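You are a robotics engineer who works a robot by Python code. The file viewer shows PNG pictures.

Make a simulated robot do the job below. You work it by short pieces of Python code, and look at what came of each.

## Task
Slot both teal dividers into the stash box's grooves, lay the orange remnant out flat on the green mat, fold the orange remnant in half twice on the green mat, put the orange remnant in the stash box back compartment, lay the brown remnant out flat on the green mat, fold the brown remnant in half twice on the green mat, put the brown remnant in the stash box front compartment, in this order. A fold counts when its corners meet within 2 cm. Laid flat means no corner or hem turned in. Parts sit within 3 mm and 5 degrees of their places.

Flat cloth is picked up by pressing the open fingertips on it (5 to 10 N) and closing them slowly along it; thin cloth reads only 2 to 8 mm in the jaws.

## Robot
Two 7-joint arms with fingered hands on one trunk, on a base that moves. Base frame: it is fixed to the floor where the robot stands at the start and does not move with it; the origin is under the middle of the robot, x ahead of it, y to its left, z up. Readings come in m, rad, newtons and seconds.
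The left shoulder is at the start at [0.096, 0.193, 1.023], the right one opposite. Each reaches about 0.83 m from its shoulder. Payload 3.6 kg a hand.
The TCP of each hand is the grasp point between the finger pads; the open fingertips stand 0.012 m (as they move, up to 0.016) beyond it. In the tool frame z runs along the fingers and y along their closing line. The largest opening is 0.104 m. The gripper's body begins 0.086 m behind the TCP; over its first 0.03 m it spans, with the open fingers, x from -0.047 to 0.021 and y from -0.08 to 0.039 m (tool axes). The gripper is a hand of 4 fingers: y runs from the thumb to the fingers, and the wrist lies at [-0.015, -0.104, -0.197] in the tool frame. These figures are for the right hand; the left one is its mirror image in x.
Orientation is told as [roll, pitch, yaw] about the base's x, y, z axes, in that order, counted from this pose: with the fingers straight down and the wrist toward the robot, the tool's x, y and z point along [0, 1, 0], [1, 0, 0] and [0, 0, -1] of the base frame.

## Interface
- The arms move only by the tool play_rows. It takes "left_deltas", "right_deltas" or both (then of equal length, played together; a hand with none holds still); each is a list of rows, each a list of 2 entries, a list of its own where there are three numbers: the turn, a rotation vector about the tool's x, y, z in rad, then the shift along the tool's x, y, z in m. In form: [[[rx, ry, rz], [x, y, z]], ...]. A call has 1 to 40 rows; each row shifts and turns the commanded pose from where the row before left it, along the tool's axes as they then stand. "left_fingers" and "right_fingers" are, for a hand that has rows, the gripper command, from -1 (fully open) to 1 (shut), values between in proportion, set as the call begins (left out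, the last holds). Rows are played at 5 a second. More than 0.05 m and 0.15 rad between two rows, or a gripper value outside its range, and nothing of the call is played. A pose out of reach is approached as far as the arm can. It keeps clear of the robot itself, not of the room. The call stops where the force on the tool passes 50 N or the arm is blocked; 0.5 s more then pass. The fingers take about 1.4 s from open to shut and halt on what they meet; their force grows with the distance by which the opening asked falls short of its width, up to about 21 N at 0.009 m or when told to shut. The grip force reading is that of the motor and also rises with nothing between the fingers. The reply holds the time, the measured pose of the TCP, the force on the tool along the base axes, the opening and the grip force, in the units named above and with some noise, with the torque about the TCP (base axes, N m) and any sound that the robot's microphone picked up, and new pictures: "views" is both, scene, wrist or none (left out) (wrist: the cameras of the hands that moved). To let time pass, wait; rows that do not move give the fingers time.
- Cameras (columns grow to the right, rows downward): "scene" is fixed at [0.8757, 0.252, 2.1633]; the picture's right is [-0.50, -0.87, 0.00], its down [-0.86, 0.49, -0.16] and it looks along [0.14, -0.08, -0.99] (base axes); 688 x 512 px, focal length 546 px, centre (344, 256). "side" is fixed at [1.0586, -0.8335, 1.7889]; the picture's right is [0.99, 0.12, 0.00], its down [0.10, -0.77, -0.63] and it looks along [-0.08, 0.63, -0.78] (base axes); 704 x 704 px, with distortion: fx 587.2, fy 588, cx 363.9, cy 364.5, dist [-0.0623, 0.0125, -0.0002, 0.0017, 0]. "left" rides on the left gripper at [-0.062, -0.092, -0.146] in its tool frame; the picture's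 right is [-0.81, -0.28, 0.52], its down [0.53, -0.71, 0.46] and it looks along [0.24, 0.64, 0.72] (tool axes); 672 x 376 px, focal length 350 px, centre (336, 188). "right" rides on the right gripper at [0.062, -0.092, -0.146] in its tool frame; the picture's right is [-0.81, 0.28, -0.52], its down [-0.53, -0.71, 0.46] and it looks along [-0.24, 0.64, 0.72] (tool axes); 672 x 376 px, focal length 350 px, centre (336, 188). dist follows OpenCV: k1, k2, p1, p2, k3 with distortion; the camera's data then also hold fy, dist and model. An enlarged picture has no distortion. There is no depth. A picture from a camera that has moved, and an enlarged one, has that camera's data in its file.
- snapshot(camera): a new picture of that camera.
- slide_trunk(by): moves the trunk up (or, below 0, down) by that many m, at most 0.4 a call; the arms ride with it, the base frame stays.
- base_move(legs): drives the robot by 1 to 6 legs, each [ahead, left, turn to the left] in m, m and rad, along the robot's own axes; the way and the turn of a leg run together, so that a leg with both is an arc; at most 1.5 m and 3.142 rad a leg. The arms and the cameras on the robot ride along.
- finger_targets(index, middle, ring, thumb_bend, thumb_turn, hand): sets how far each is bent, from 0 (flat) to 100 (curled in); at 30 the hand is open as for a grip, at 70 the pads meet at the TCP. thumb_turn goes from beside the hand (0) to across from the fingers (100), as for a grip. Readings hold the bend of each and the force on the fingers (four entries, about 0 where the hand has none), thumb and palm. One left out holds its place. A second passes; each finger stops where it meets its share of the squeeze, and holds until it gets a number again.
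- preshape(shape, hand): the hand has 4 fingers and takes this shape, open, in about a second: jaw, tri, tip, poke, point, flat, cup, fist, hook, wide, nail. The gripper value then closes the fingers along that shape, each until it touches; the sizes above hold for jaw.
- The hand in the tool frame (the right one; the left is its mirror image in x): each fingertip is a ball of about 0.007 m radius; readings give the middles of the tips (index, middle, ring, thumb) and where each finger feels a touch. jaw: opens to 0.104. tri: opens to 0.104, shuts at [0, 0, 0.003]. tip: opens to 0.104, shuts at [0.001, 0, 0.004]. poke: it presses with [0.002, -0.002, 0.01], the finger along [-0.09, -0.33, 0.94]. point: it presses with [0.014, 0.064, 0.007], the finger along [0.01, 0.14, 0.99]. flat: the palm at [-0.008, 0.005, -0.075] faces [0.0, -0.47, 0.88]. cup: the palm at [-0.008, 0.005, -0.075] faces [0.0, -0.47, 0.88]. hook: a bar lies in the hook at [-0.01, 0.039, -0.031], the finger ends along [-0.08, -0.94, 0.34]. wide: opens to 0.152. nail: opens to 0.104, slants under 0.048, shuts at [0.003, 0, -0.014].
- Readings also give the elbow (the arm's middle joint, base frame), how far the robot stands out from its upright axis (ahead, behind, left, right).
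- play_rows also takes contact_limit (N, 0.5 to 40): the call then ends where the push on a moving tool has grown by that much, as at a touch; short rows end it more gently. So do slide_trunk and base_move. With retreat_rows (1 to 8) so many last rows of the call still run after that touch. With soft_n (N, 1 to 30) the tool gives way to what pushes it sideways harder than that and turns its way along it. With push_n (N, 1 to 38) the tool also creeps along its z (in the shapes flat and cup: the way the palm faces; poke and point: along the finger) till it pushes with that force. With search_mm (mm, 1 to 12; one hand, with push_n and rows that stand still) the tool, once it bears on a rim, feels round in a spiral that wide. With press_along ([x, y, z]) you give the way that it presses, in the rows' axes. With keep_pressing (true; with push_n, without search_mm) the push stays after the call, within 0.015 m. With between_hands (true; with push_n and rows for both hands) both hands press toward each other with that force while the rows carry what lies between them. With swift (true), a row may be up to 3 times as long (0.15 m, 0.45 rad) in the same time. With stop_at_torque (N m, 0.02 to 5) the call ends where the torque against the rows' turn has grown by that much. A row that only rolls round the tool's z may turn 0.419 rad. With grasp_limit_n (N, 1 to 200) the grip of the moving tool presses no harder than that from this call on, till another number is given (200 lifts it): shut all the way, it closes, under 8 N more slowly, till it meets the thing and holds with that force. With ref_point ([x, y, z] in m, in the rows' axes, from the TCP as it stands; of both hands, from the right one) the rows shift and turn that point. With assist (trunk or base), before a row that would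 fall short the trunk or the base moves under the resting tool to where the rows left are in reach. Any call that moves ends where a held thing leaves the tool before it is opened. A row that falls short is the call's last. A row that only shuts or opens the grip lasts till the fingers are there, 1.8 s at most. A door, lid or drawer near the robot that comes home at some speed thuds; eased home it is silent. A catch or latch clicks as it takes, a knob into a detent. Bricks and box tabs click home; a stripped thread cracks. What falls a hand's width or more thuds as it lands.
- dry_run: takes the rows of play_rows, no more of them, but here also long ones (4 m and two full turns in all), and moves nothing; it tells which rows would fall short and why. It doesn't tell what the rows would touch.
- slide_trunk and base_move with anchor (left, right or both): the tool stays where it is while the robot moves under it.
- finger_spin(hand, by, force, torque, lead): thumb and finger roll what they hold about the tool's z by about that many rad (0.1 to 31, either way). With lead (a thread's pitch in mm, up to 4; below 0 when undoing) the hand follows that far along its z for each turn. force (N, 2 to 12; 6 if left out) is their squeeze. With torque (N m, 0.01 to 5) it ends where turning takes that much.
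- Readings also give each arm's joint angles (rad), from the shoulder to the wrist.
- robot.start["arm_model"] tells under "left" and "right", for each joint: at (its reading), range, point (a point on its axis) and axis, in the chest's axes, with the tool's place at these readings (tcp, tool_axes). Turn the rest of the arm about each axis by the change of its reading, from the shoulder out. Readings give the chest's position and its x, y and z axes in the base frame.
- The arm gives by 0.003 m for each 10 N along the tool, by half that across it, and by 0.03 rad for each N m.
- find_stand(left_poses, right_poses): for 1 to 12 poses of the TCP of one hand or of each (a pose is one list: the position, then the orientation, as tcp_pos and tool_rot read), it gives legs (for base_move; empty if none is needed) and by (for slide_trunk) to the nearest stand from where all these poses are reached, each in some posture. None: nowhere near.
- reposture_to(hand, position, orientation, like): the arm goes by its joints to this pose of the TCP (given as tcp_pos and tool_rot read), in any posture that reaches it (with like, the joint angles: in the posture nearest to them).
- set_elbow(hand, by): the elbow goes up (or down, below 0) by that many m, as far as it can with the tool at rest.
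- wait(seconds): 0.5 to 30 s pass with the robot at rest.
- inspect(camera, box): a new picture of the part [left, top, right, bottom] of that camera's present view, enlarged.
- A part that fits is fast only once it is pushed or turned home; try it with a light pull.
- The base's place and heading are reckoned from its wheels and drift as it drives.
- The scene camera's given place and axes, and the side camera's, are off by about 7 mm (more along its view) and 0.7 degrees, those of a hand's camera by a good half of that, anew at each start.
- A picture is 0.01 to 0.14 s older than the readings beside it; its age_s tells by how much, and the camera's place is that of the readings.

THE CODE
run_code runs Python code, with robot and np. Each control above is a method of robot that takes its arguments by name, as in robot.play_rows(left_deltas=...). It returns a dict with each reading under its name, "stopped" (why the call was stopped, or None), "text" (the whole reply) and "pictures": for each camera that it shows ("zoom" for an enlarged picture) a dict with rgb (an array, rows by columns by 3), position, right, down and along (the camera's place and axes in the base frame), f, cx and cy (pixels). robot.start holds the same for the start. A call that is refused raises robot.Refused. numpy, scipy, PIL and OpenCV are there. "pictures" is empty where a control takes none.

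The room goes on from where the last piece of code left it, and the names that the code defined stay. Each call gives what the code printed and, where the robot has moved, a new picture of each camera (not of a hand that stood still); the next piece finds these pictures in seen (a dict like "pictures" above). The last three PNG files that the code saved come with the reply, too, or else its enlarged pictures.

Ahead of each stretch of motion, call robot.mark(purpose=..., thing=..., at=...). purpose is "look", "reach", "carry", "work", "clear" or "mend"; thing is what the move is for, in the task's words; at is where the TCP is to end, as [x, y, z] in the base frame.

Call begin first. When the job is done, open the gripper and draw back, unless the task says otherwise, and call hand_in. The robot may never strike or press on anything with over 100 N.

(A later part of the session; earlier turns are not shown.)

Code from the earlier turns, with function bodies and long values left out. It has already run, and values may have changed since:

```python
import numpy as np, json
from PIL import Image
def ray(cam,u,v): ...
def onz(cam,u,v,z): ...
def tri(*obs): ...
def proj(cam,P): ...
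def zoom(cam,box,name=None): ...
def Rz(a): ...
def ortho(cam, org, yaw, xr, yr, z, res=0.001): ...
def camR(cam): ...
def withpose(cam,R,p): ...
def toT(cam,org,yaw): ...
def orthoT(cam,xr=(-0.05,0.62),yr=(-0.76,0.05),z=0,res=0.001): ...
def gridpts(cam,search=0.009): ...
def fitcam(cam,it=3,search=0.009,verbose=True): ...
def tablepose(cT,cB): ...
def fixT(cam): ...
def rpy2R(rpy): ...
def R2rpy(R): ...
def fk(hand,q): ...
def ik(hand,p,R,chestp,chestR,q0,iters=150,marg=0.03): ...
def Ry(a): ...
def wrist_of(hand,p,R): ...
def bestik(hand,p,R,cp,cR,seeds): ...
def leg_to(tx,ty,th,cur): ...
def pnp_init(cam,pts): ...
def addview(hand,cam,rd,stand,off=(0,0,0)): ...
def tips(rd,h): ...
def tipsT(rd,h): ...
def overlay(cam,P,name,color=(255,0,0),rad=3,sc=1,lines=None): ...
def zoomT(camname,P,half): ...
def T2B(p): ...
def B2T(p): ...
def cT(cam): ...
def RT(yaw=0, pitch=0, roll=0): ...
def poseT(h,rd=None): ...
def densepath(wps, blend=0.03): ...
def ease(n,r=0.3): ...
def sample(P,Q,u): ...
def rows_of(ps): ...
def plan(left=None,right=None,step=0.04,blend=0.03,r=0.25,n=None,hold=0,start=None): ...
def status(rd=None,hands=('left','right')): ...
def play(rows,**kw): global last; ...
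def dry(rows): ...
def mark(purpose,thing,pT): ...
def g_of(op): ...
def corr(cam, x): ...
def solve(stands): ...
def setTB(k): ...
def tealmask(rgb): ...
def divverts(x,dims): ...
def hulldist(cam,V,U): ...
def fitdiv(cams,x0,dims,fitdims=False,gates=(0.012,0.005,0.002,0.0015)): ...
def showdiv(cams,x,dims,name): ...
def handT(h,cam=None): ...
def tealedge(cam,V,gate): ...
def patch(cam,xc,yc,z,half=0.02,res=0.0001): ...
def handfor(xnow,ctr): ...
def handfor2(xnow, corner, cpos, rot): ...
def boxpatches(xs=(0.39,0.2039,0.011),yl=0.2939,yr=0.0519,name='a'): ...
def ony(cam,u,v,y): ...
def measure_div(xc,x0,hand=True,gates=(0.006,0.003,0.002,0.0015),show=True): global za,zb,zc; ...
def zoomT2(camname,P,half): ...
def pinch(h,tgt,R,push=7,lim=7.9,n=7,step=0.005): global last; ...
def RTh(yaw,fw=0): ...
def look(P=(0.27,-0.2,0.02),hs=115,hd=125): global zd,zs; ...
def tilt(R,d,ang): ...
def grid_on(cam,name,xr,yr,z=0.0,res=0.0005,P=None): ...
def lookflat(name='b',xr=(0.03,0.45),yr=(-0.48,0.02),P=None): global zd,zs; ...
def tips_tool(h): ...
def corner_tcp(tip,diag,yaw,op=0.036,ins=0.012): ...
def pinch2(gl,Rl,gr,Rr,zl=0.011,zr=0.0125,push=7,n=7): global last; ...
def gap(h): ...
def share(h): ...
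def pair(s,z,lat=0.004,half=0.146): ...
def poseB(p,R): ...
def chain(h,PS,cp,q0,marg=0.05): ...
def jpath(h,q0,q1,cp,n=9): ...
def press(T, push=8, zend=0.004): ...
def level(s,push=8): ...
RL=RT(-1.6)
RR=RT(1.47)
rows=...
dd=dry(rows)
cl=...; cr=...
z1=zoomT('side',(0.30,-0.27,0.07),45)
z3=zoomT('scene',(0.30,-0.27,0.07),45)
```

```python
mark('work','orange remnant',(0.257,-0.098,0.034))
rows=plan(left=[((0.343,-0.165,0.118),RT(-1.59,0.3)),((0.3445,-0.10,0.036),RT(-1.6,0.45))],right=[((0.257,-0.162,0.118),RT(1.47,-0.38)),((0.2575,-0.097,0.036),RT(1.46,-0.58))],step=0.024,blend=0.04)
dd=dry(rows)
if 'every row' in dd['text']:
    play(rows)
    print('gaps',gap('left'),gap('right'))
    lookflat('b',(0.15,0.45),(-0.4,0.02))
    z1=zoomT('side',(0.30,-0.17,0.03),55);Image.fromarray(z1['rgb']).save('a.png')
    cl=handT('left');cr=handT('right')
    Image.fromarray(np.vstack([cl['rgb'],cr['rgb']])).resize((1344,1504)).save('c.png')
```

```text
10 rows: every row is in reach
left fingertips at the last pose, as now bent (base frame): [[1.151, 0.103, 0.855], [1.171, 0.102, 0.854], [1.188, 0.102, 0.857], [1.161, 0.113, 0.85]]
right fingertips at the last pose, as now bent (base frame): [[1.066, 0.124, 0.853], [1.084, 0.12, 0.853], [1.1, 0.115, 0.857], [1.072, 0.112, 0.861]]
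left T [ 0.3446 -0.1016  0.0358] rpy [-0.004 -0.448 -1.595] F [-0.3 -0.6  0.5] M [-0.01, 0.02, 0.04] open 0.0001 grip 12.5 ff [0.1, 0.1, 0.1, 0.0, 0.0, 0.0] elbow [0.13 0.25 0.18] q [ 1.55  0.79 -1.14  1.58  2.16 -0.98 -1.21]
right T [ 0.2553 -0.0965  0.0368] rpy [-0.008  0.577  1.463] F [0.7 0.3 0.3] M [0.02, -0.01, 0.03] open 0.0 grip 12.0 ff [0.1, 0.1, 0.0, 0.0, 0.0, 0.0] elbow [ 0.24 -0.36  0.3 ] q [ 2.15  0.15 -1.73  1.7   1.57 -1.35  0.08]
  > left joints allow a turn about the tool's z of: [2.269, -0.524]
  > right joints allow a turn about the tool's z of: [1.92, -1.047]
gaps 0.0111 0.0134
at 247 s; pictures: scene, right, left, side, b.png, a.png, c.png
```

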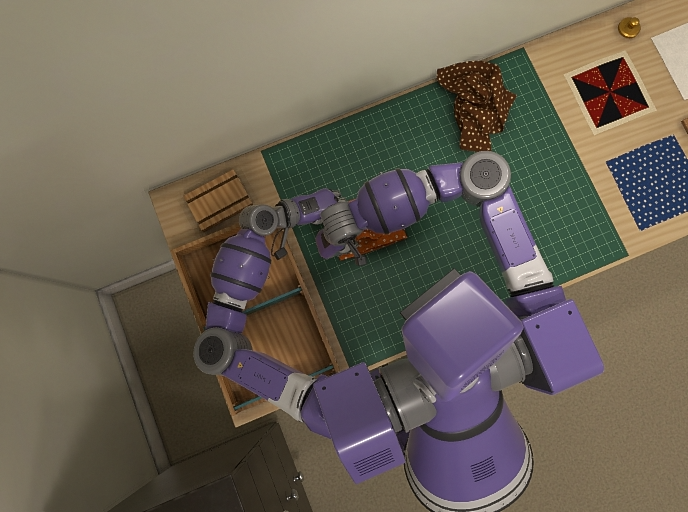

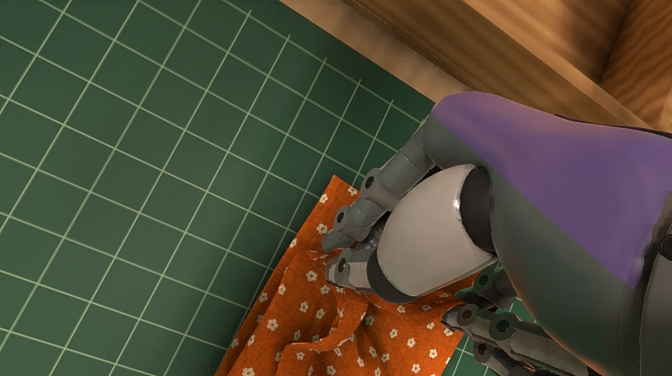

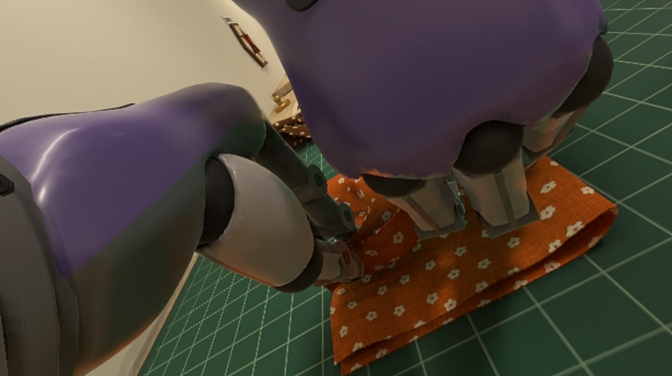

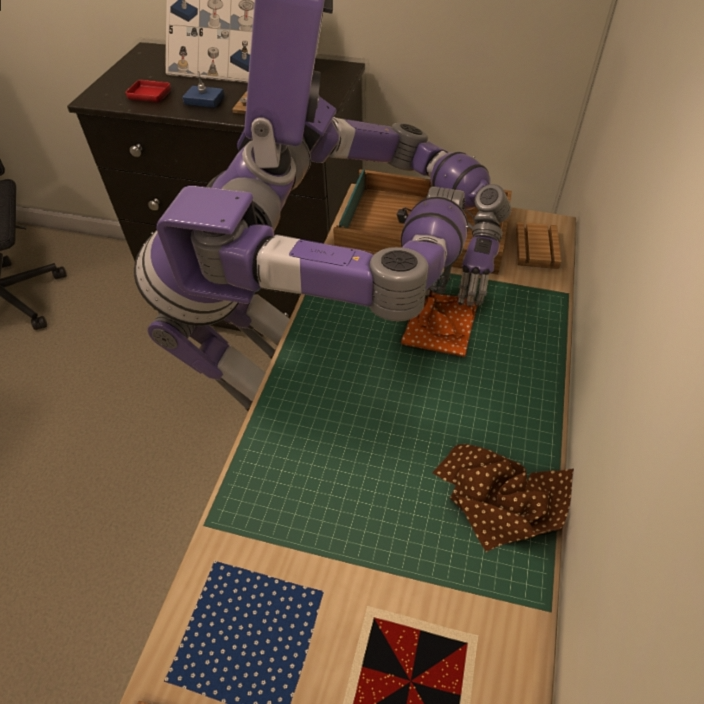

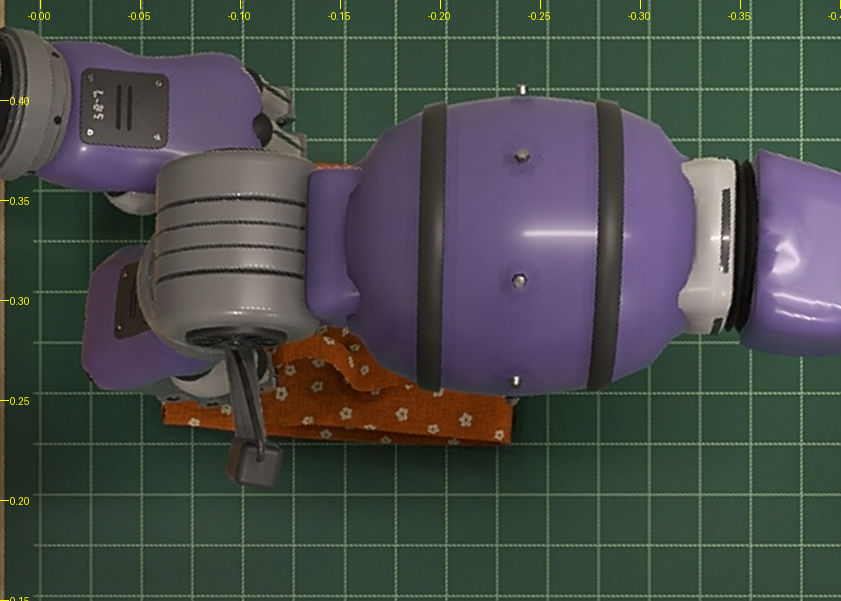

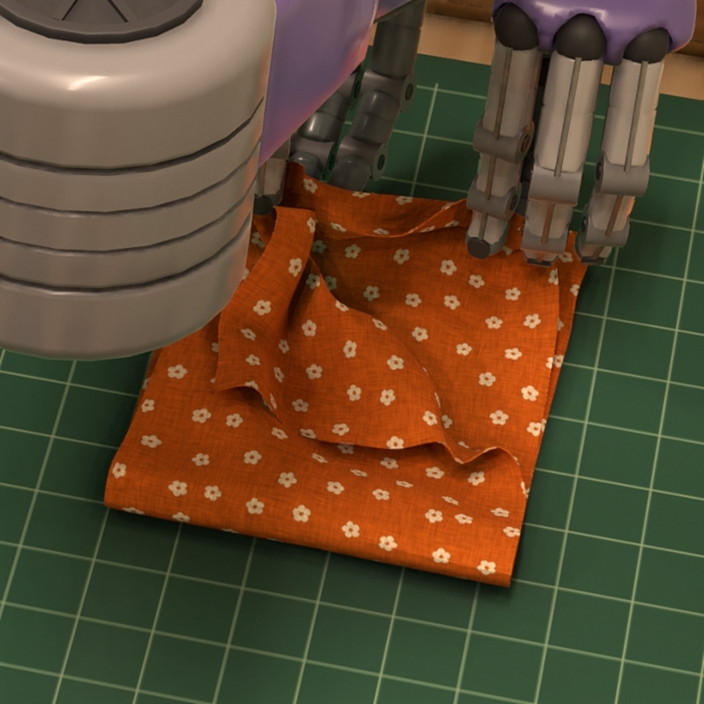

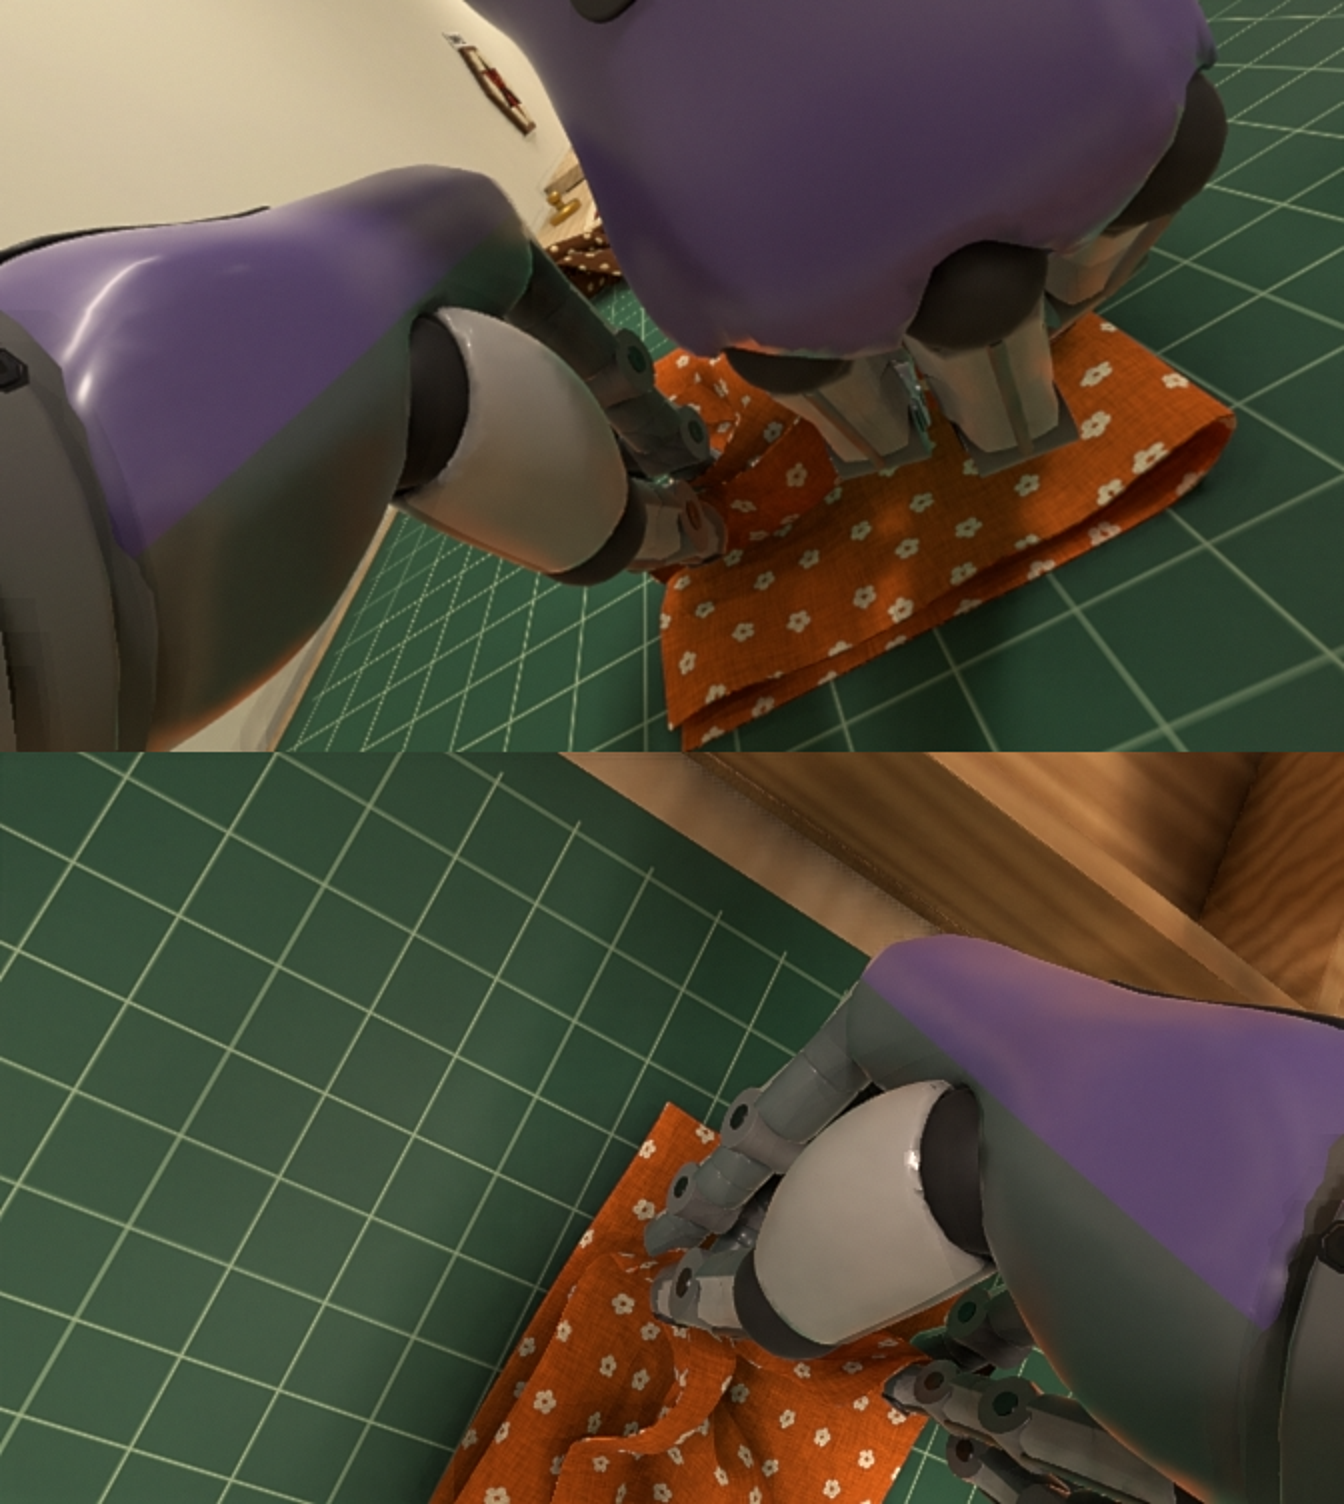

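```python
print('fold near',onz(z1,106,500,0.005),'fold far',onz(z1,512,581,0.005))
print('left near',onz(cr,668/2,(1103-752)/2,0.01),onz(cl,1235/2,420/2,0.008),'left far',onz(cl,683/2,750/2,0.001),onz(cl,671/2,728/2,0.004))
print('flap tip',tri((z1,216,390),(cr,572/2,(1443-752)/2)))
print('flap end',onz(z1,528,495,0.006),onz(z1,505,448,0.02))
```

```text
fold near [ 0.2276 -0.2312  0.005 ] fold far [ 0.366  -0.2334  0.005 ]
left near [ 0.2386 -0.0608  0.01  ] [ 0.2344 -0.064   0.008 ] left far [ 0.3683 -0.0613  0.001 ] [ 0.3694 -0.0658  0.004 ]
flap tip (array([ 0.2569, -0.1661, -0.0003]), [0.0037, 0.0037])
flap end [ 0.3659 -0.1955  0.006 ] [ 0.3553 -0.189   0.02  ]
at 247 s; pictures: none, as the robot has not moved
```

```python
_,Rl=poseT('left');_,Rr=poseT('right')
mark('mend','orange remnant',(0.256,-0.121,0.034))
rows=plan(left=[((0.3445,-0.125,0.065),Rl),((0.3445,-0.155,0.082),Rl)],right=[((0.2565,-0.121,0.065),Rr),((0.2565,-0.152,0.082),Rr)],step=0.018,blend=0.02)
play(rows)
z1=zoomT('side',(0.30,-0.17,0.03),55);Image.fromarray(z1['rgb']).save('b.png')
rows=plan(left=[((0.3445,-0.123,0.034),Rl)],right=[((0.2565,-0.120,0.034),Rr)],step=0.016)
play(rows)
z1=zoomT('side',(0.30,-0.17,0.03),55);Image.fromarray(z1['rgb']).save('a.png')
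cl=handT('left');cr=handT('right')
Image.fromarray(np.vstack([cl['rgb'],cr['rgb']])).resize((1344,1504)).save('c.png')
```

```text
left T [ 0.3428 -0.1553  0.0831] rpy [-0.007 -0.443 -1.596] F [ 0.1 -0.2 -0.2] M [-0.01, 0.0, 0.02] open 0.0001 grip 11.9 ff [0.0, 0.1, 0.0, 0.0, 0.0, 0.0] elbow [0.15 0.23 0.2 ] q [ 1.67  0.7  -1.19  1.65  2.09 -0.92 -1.  ]
right T [ 0.2564 -0.152   0.0821] rpy [-0.011  0.574  1.46 ] F [-0.1  0.5 -1.3] M [-0.01, 0.01, 0.04] open 0.0 grip 11.7 ff [0.0, 0.0, 0.0, 0.1, 0.0, 0.0] elbow [ 0.23 -0.42  0.32] q [ 2.22  0.34 -1.66  1.85  1.63 -1.42  0.04]
  > left joints allow a turn about the tool's z of: [2.443, -0.524]
  > right joints allow a turn about the tool's z of: [2.443, -1.047]
left T [ 0.3457 -0.1237  0.0345] rpy [-0.001 -0.46  -1.597] F [-0.6 -0.3  0.6] M [-0.01, 0.03, 0.01] open 0.0001 grip 12.2 ff [0.0, 0.1, 0.0, 0.0, 0.0, 0.1] elbow [0.14 0.23 0.17] q [ 1.54  0.74 -1.14  1.58  2.13 -0.95 -1.18]
right T [ 0.2577 -0.12    0.033 ] rpy [-0.006  0.58   1.462] F [1.  0.8 0. ] M [0.04, 0.0, -0.01] open 0.0 grip 11.9 ff [0.0, 0.1, 0.0, 0.0, 0.0, 0.1] elbow [ 0.23 -0.38  0.3 ] q [ 2.14  0.22 -1.73  1.76  1.55 -1.35  0.07]
  > left joints allow a turn about the tool's z of: [2.269, -0.524]
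  > right joints allow a turn about the tool's z of: [2.094, -1.047]
at 250 s; pictures: scene, right, left, side, b.png, a.png, c.png
```

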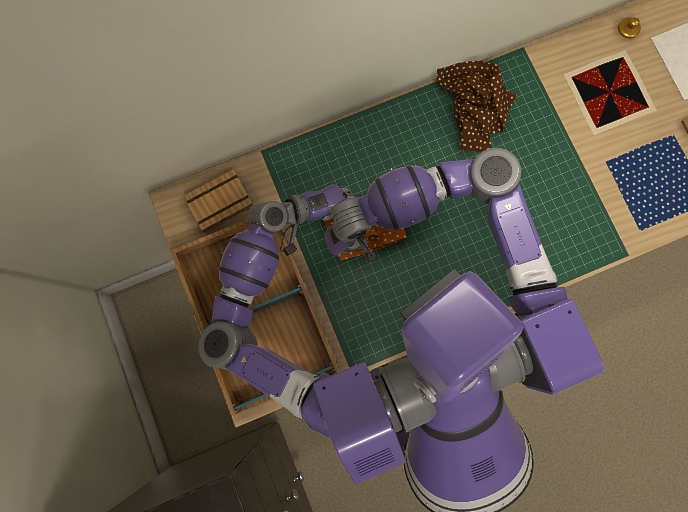

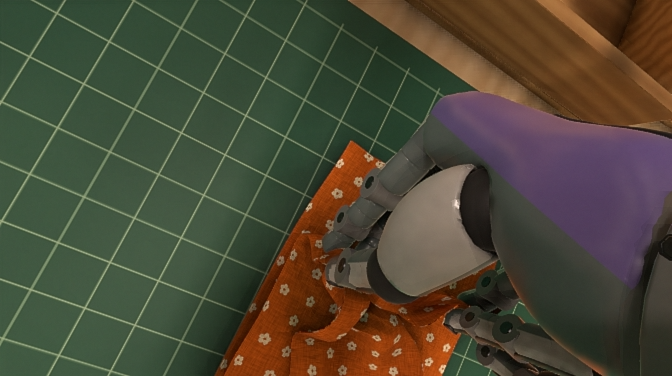

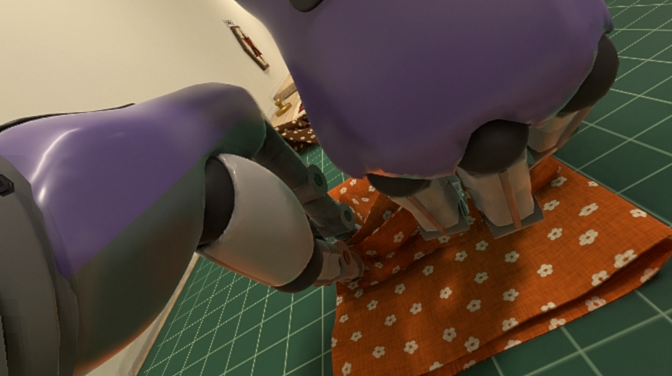

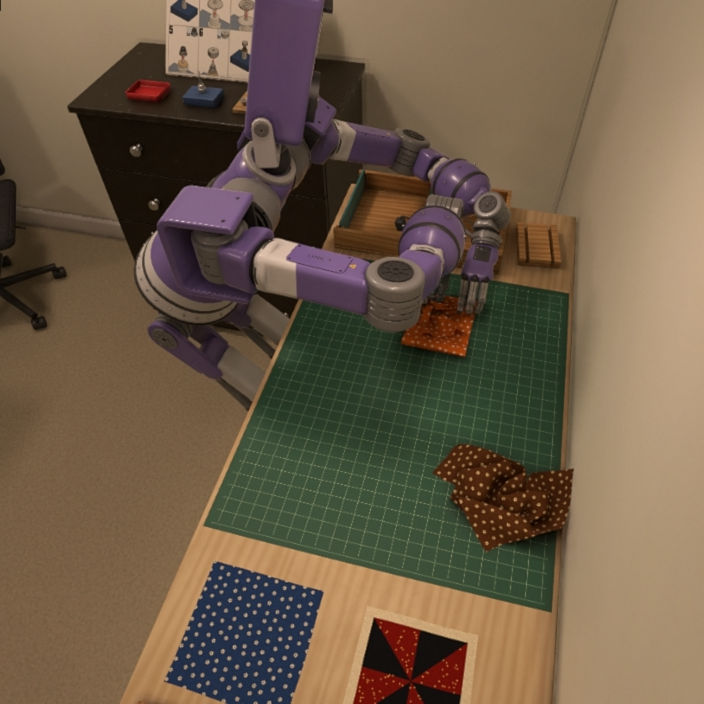

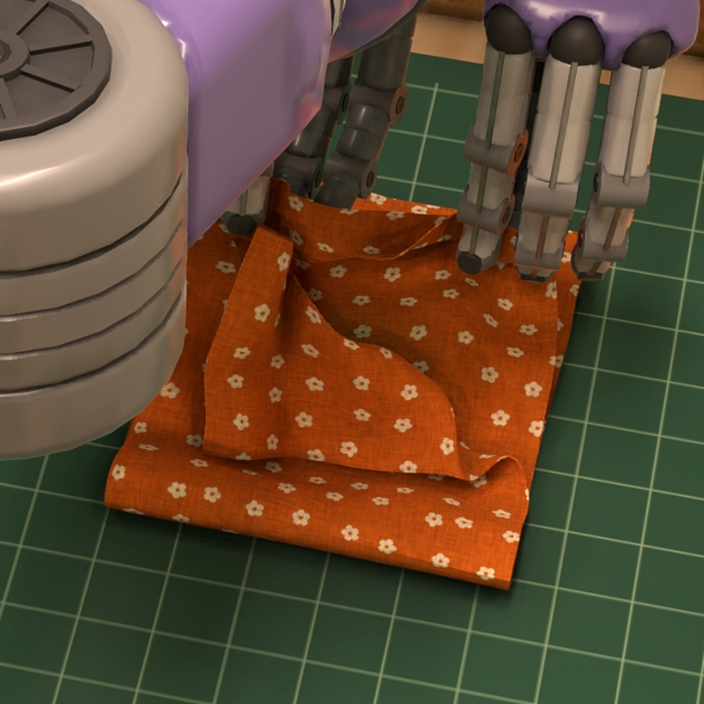

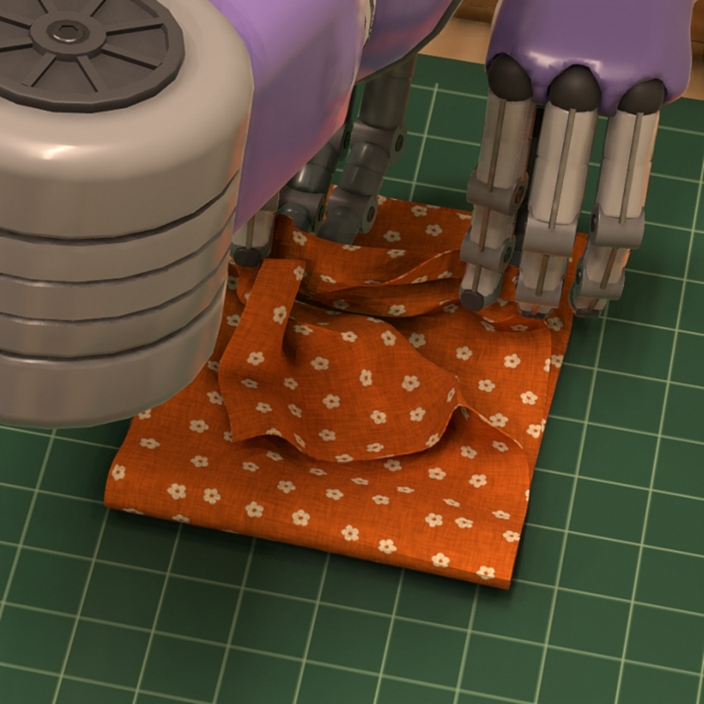

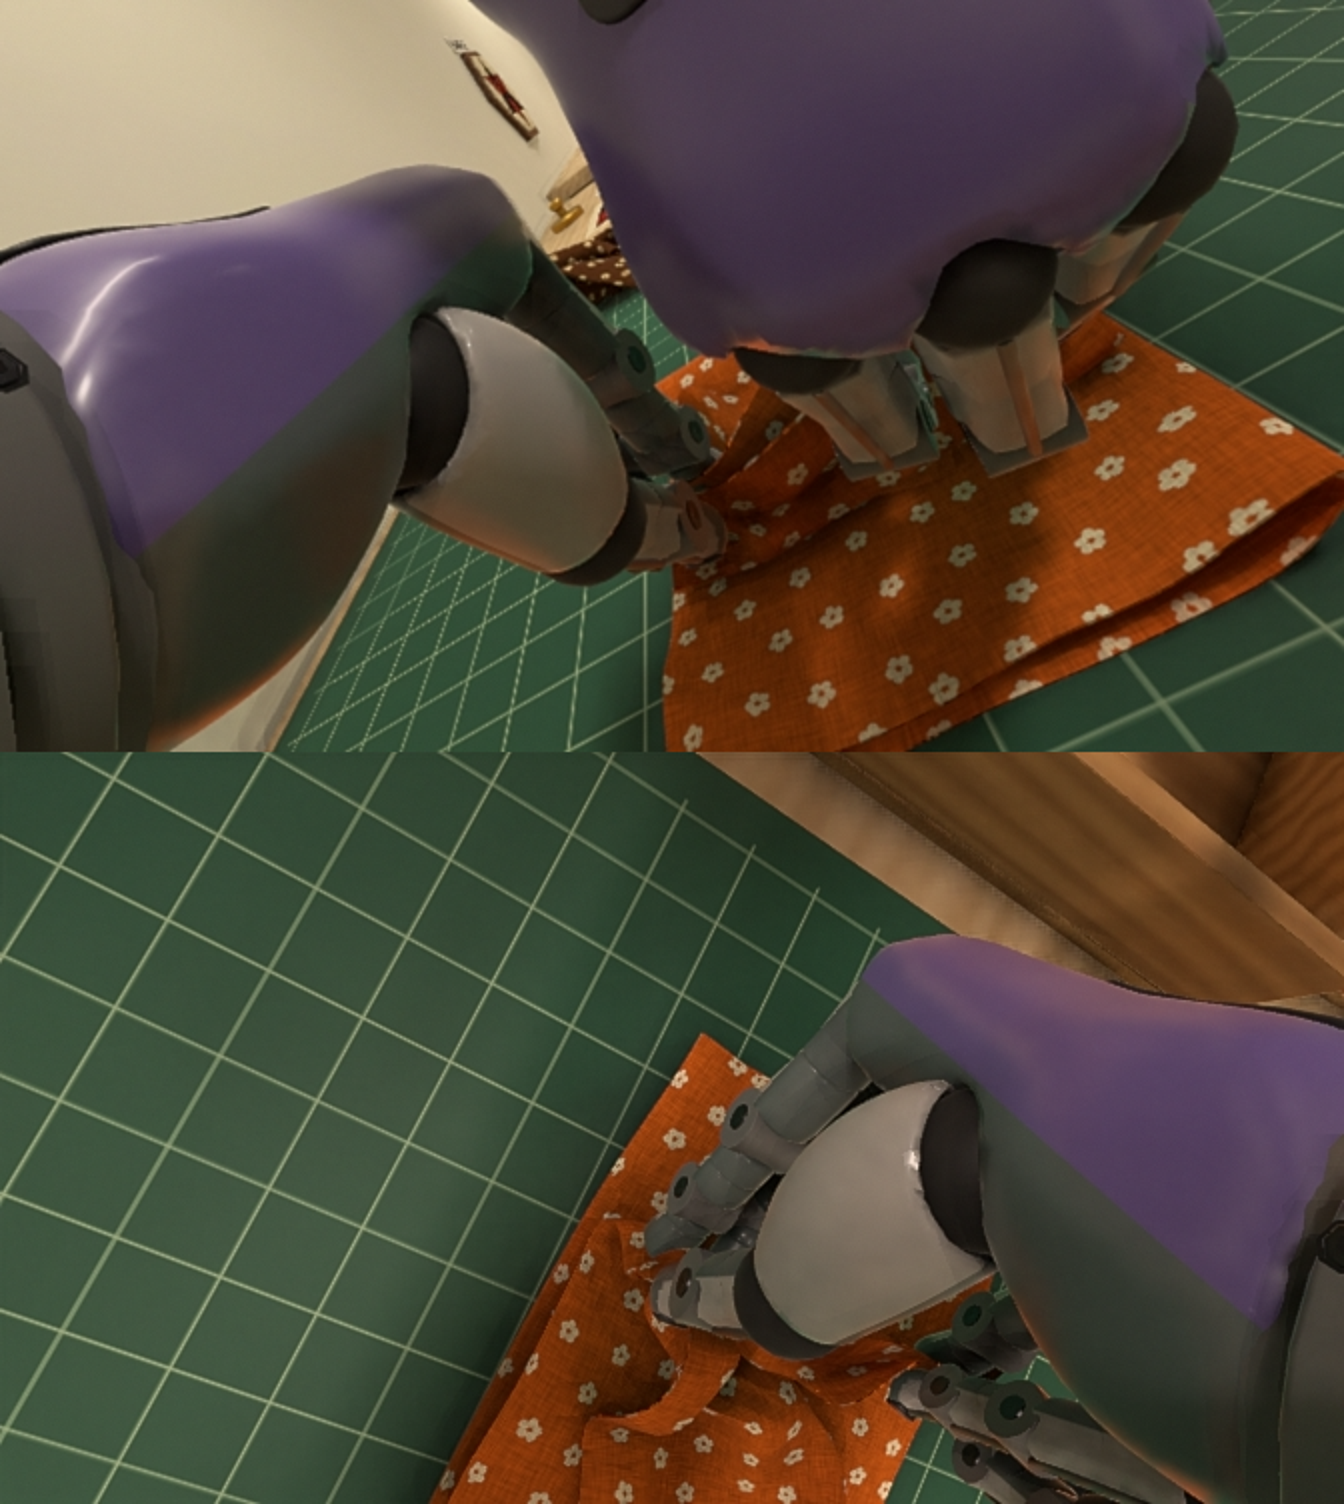

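```python
mark('mend','orange remnant',(0.255,-0.262,0.148))
rows=plan(left=[((0.343,-0.16,0.095),RT(-1.59,0.35)),((0.342,-0.225,0.158),RT(-1.58,0.2)),((0.341,-0.262,0.146),RT(-1.58,0.12))],
          right=[((0.256,-0.157,0.095),RT(1.47,-0.42)),((0.255,-0.222,0.158),RT(1.48,-0.22)),((0.2545,-0.26,0.146),RT(1.48,-0.12))],step=0.026,blend=0.025)
dd=dry(rows)
if 'every row' in dd['text']:
    play(rows)
    z1=zoomT('side',(0.30,-0.22,0.05),60);Image.fromarray(z1['rgb']).save('a.png')
    cl=handT('left');cr=handT('right')
    Image.fromarray(np.vstack([cl['rgb'],cr['rgb']])).resize((1344,1504)).save('c.png')
```

```text
10 rows: every row is in reach
left fingertips at the last pose, as now bent (base frame): [[1.127, -0.054, 0.961], [1.147, -0.055, 0.961], [1.164, -0.056, 0.965], [1.138, -0.044, 0.96]]
right fingertips at the last pose, as now bent (base frame): [[1.044, -0.035, 0.963], [1.062, -0.039, 0.963], [1.078, -0.044, 0.966], [1.049, -0.049, 0.966]]
left T [ 0.3416 -0.262   0.1455] rpy [-0.001 -0.112 -1.58 ] F [-0.3  0.2  0.5] M [0.0, 0.01, 0.03] open 0.0001 grip 12.0 ff [0.0, 0.0, 0.1, 0.0, 0.1, 0.0] elbow [0.22 0.12 0.28] q [ 2.04  0.33 -1.37  1.54  1.8  -1.04 -0.45]
right T [ 0.2541 -0.2592  0.1478] rpy [0.001 0.121 1.476] F [ 0.4 -0.1 -0.1] M [0.03, 0.01, 0.0] open 0.0 grip 11.7 ff [0.0, 0.1, 0.0, 0.0, 0.0, 0.0] elbow [ 0.12 -0.59  0.31] q [ 2.15  0.99 -1.41  2.12  1.86 -1.22 -0.35]
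  > left joints allow a turn about the tool's z of: [1.396, -1.396]
  > right joints allow a turn about the tool's z of: [2.793, -1.396]
at 253 s; pictures: scene, right, left, side, a.png, c.png
```

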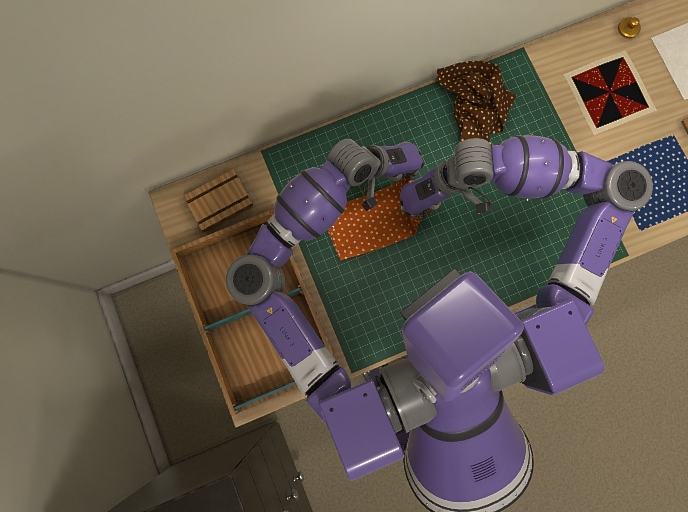

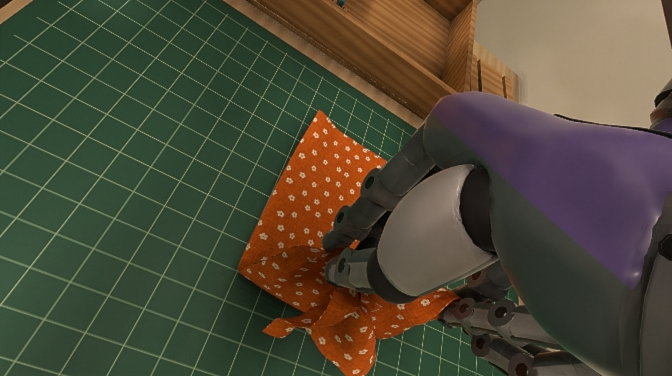

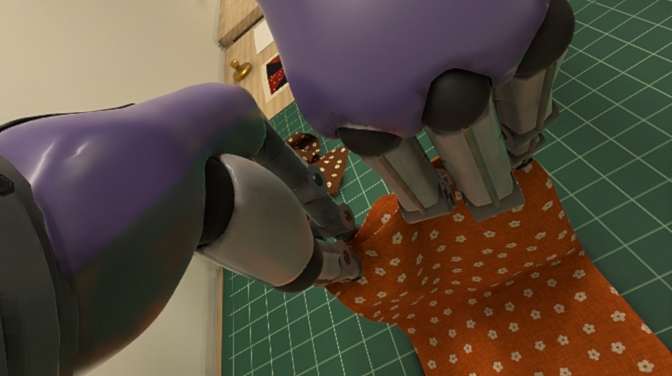

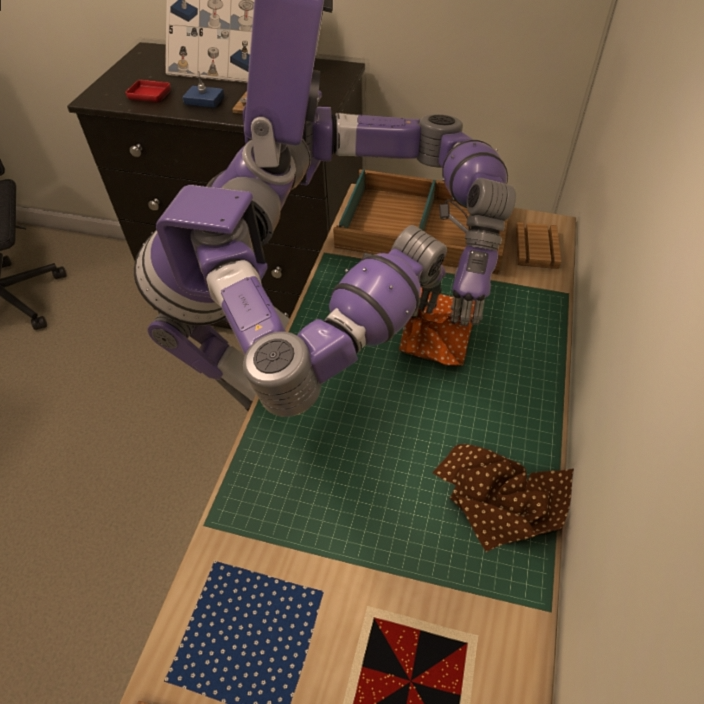

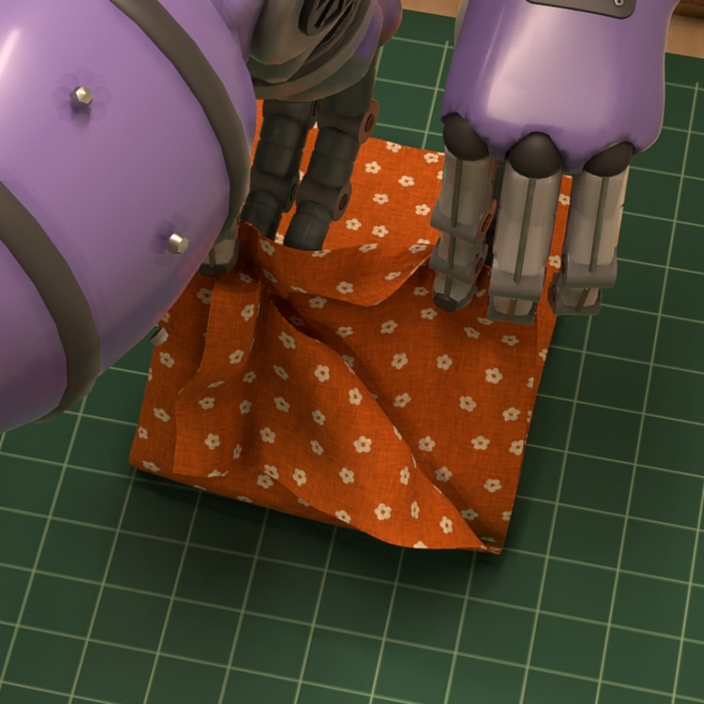

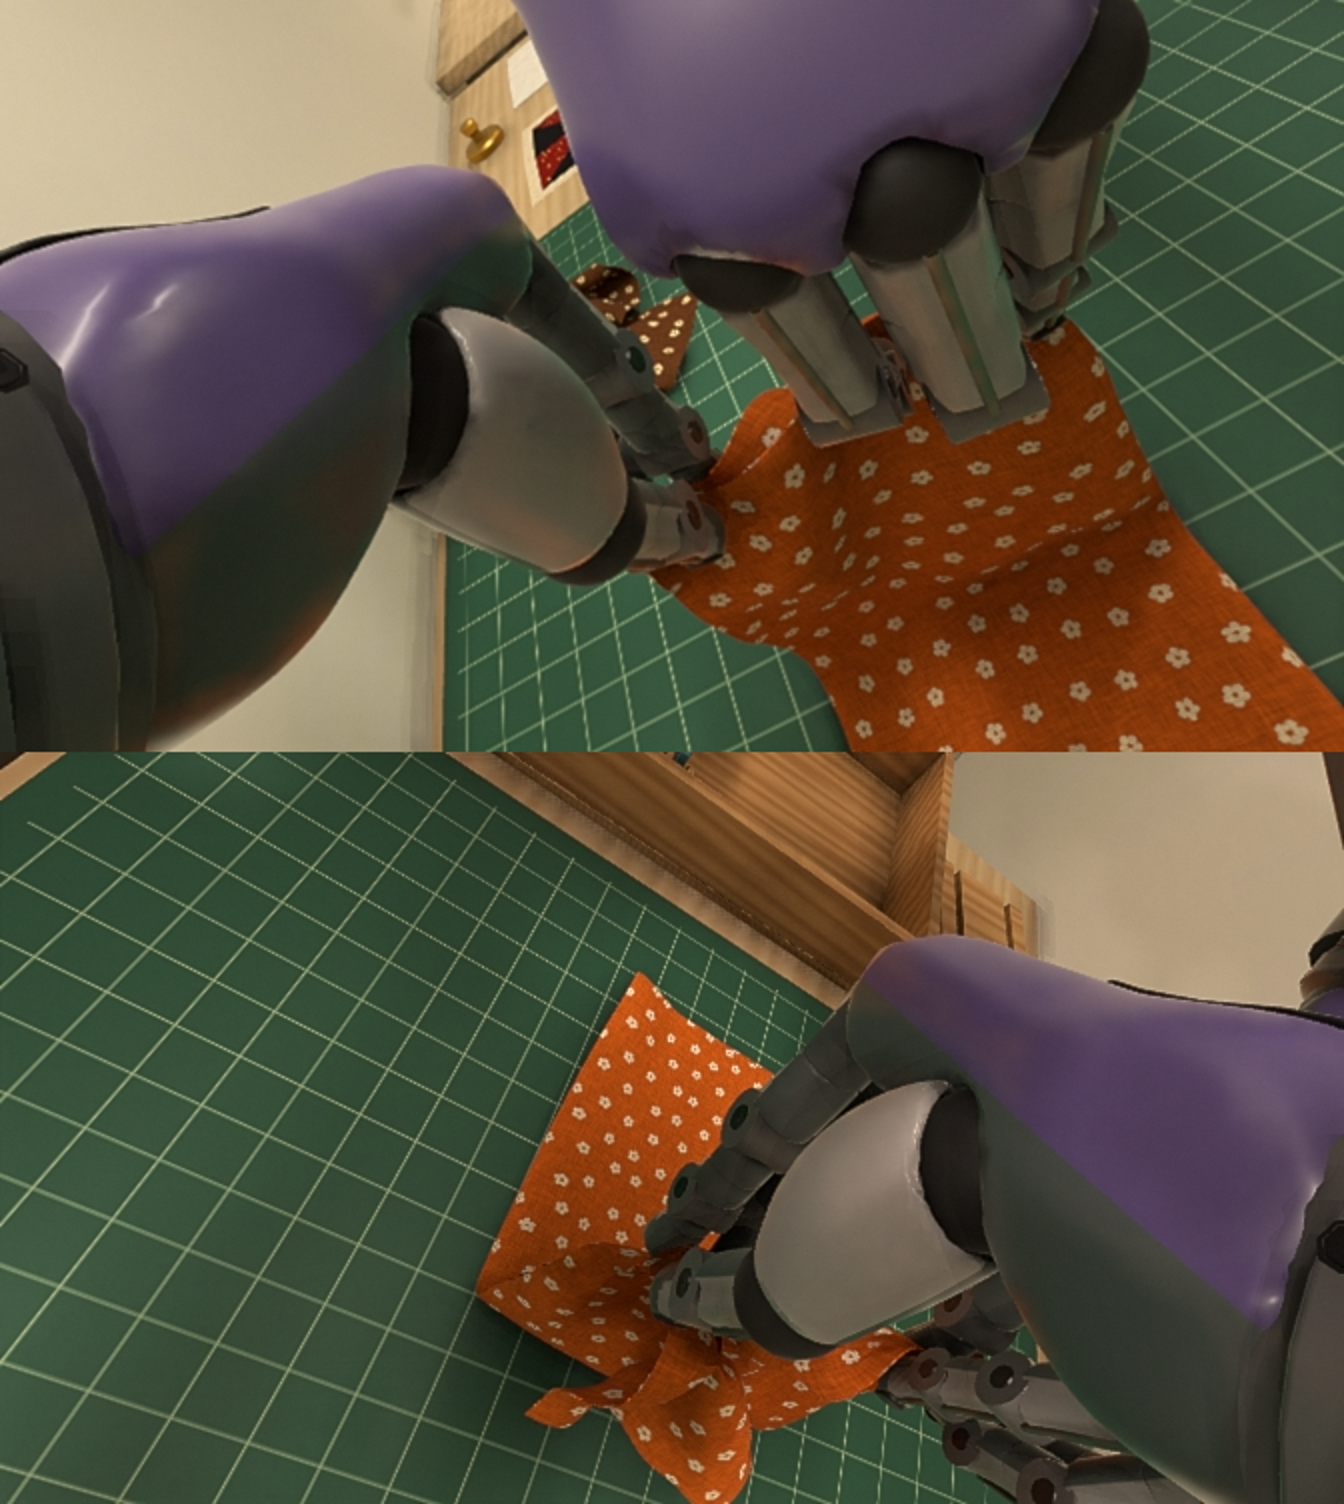

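```python
mark('work','orange remnant',(0.256,-0.124,0.034))
rows=plan(left=[((0.3445,-0.127,0.034),RT(-1.6,0.45))],right=[((0.2565,-0.124,0.034),RT(1.46,-0.58))],step=0.024)
dd=dry(rows)
if 'every row' in dd['text']:
    play(rows)
    z1=zoomT('side',(0.30,-0.17,0.03),55);Image.fromarray(z1['rgb']).save('a.png')
    cl=handT('left');cr=handT('right')
    Image.fromarray(np.vstack([cl['rgb'],cr['rgb']])).resize((1344,1504)).save('c.png')
```

```text
9 rows: every row is in reach
left fingertips at the last pose, as now bent (base frame): [[1.147, 0.078, 0.851], [1.167, 0.076, 0.85], [1.185, 0.076, 0.854], [1.158, 0.087, 0.846]]
right fingertips at the last pose, as now bent (base frame): [[1.063, 0.097, 0.849], [1.08, 0.093, 0.849], [1.097, 0.089, 0.852], [1.068, 0.085, 0.857]]
left T [ 0.3451 -0.1281  0.0335] rpy [ 0.005 -0.449 -1.601] F [0.4 0.1 0.1] M [0.01, -0.02, 0.0] open 0.0001 grip 11.8 ff [0.0, 0.1, 0.0, 0.1, 0.0, 0.0] elbow [0.14 0.23 0.18] q [ 1.56  0.74 -1.18  1.59  2.12 -0.93 -1.17]
right T [ 0.2563 -0.1226  0.0341] rpy [0.004 0.579 1.465] F [0.4 0.8 0.1] M [0.01, 0.01, 0.02] open 0.0 grip 11.8 ff [0.0, 0.0, 0.1, 0.0, 0.0, 0.0] elbow [ 0.23 -0.39  0.3 ] q [ 2.13  0.24 -1.72  1.76  1.55 -1.36  0.07]
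  > left joints allow a turn about the tool's z of: [2.269, -0.524]
  > right joints allow a turn about the tool's z of: [2.094, -1.047]
at 255 s; pictures: scene, right, left, side, a.png, c.png
```

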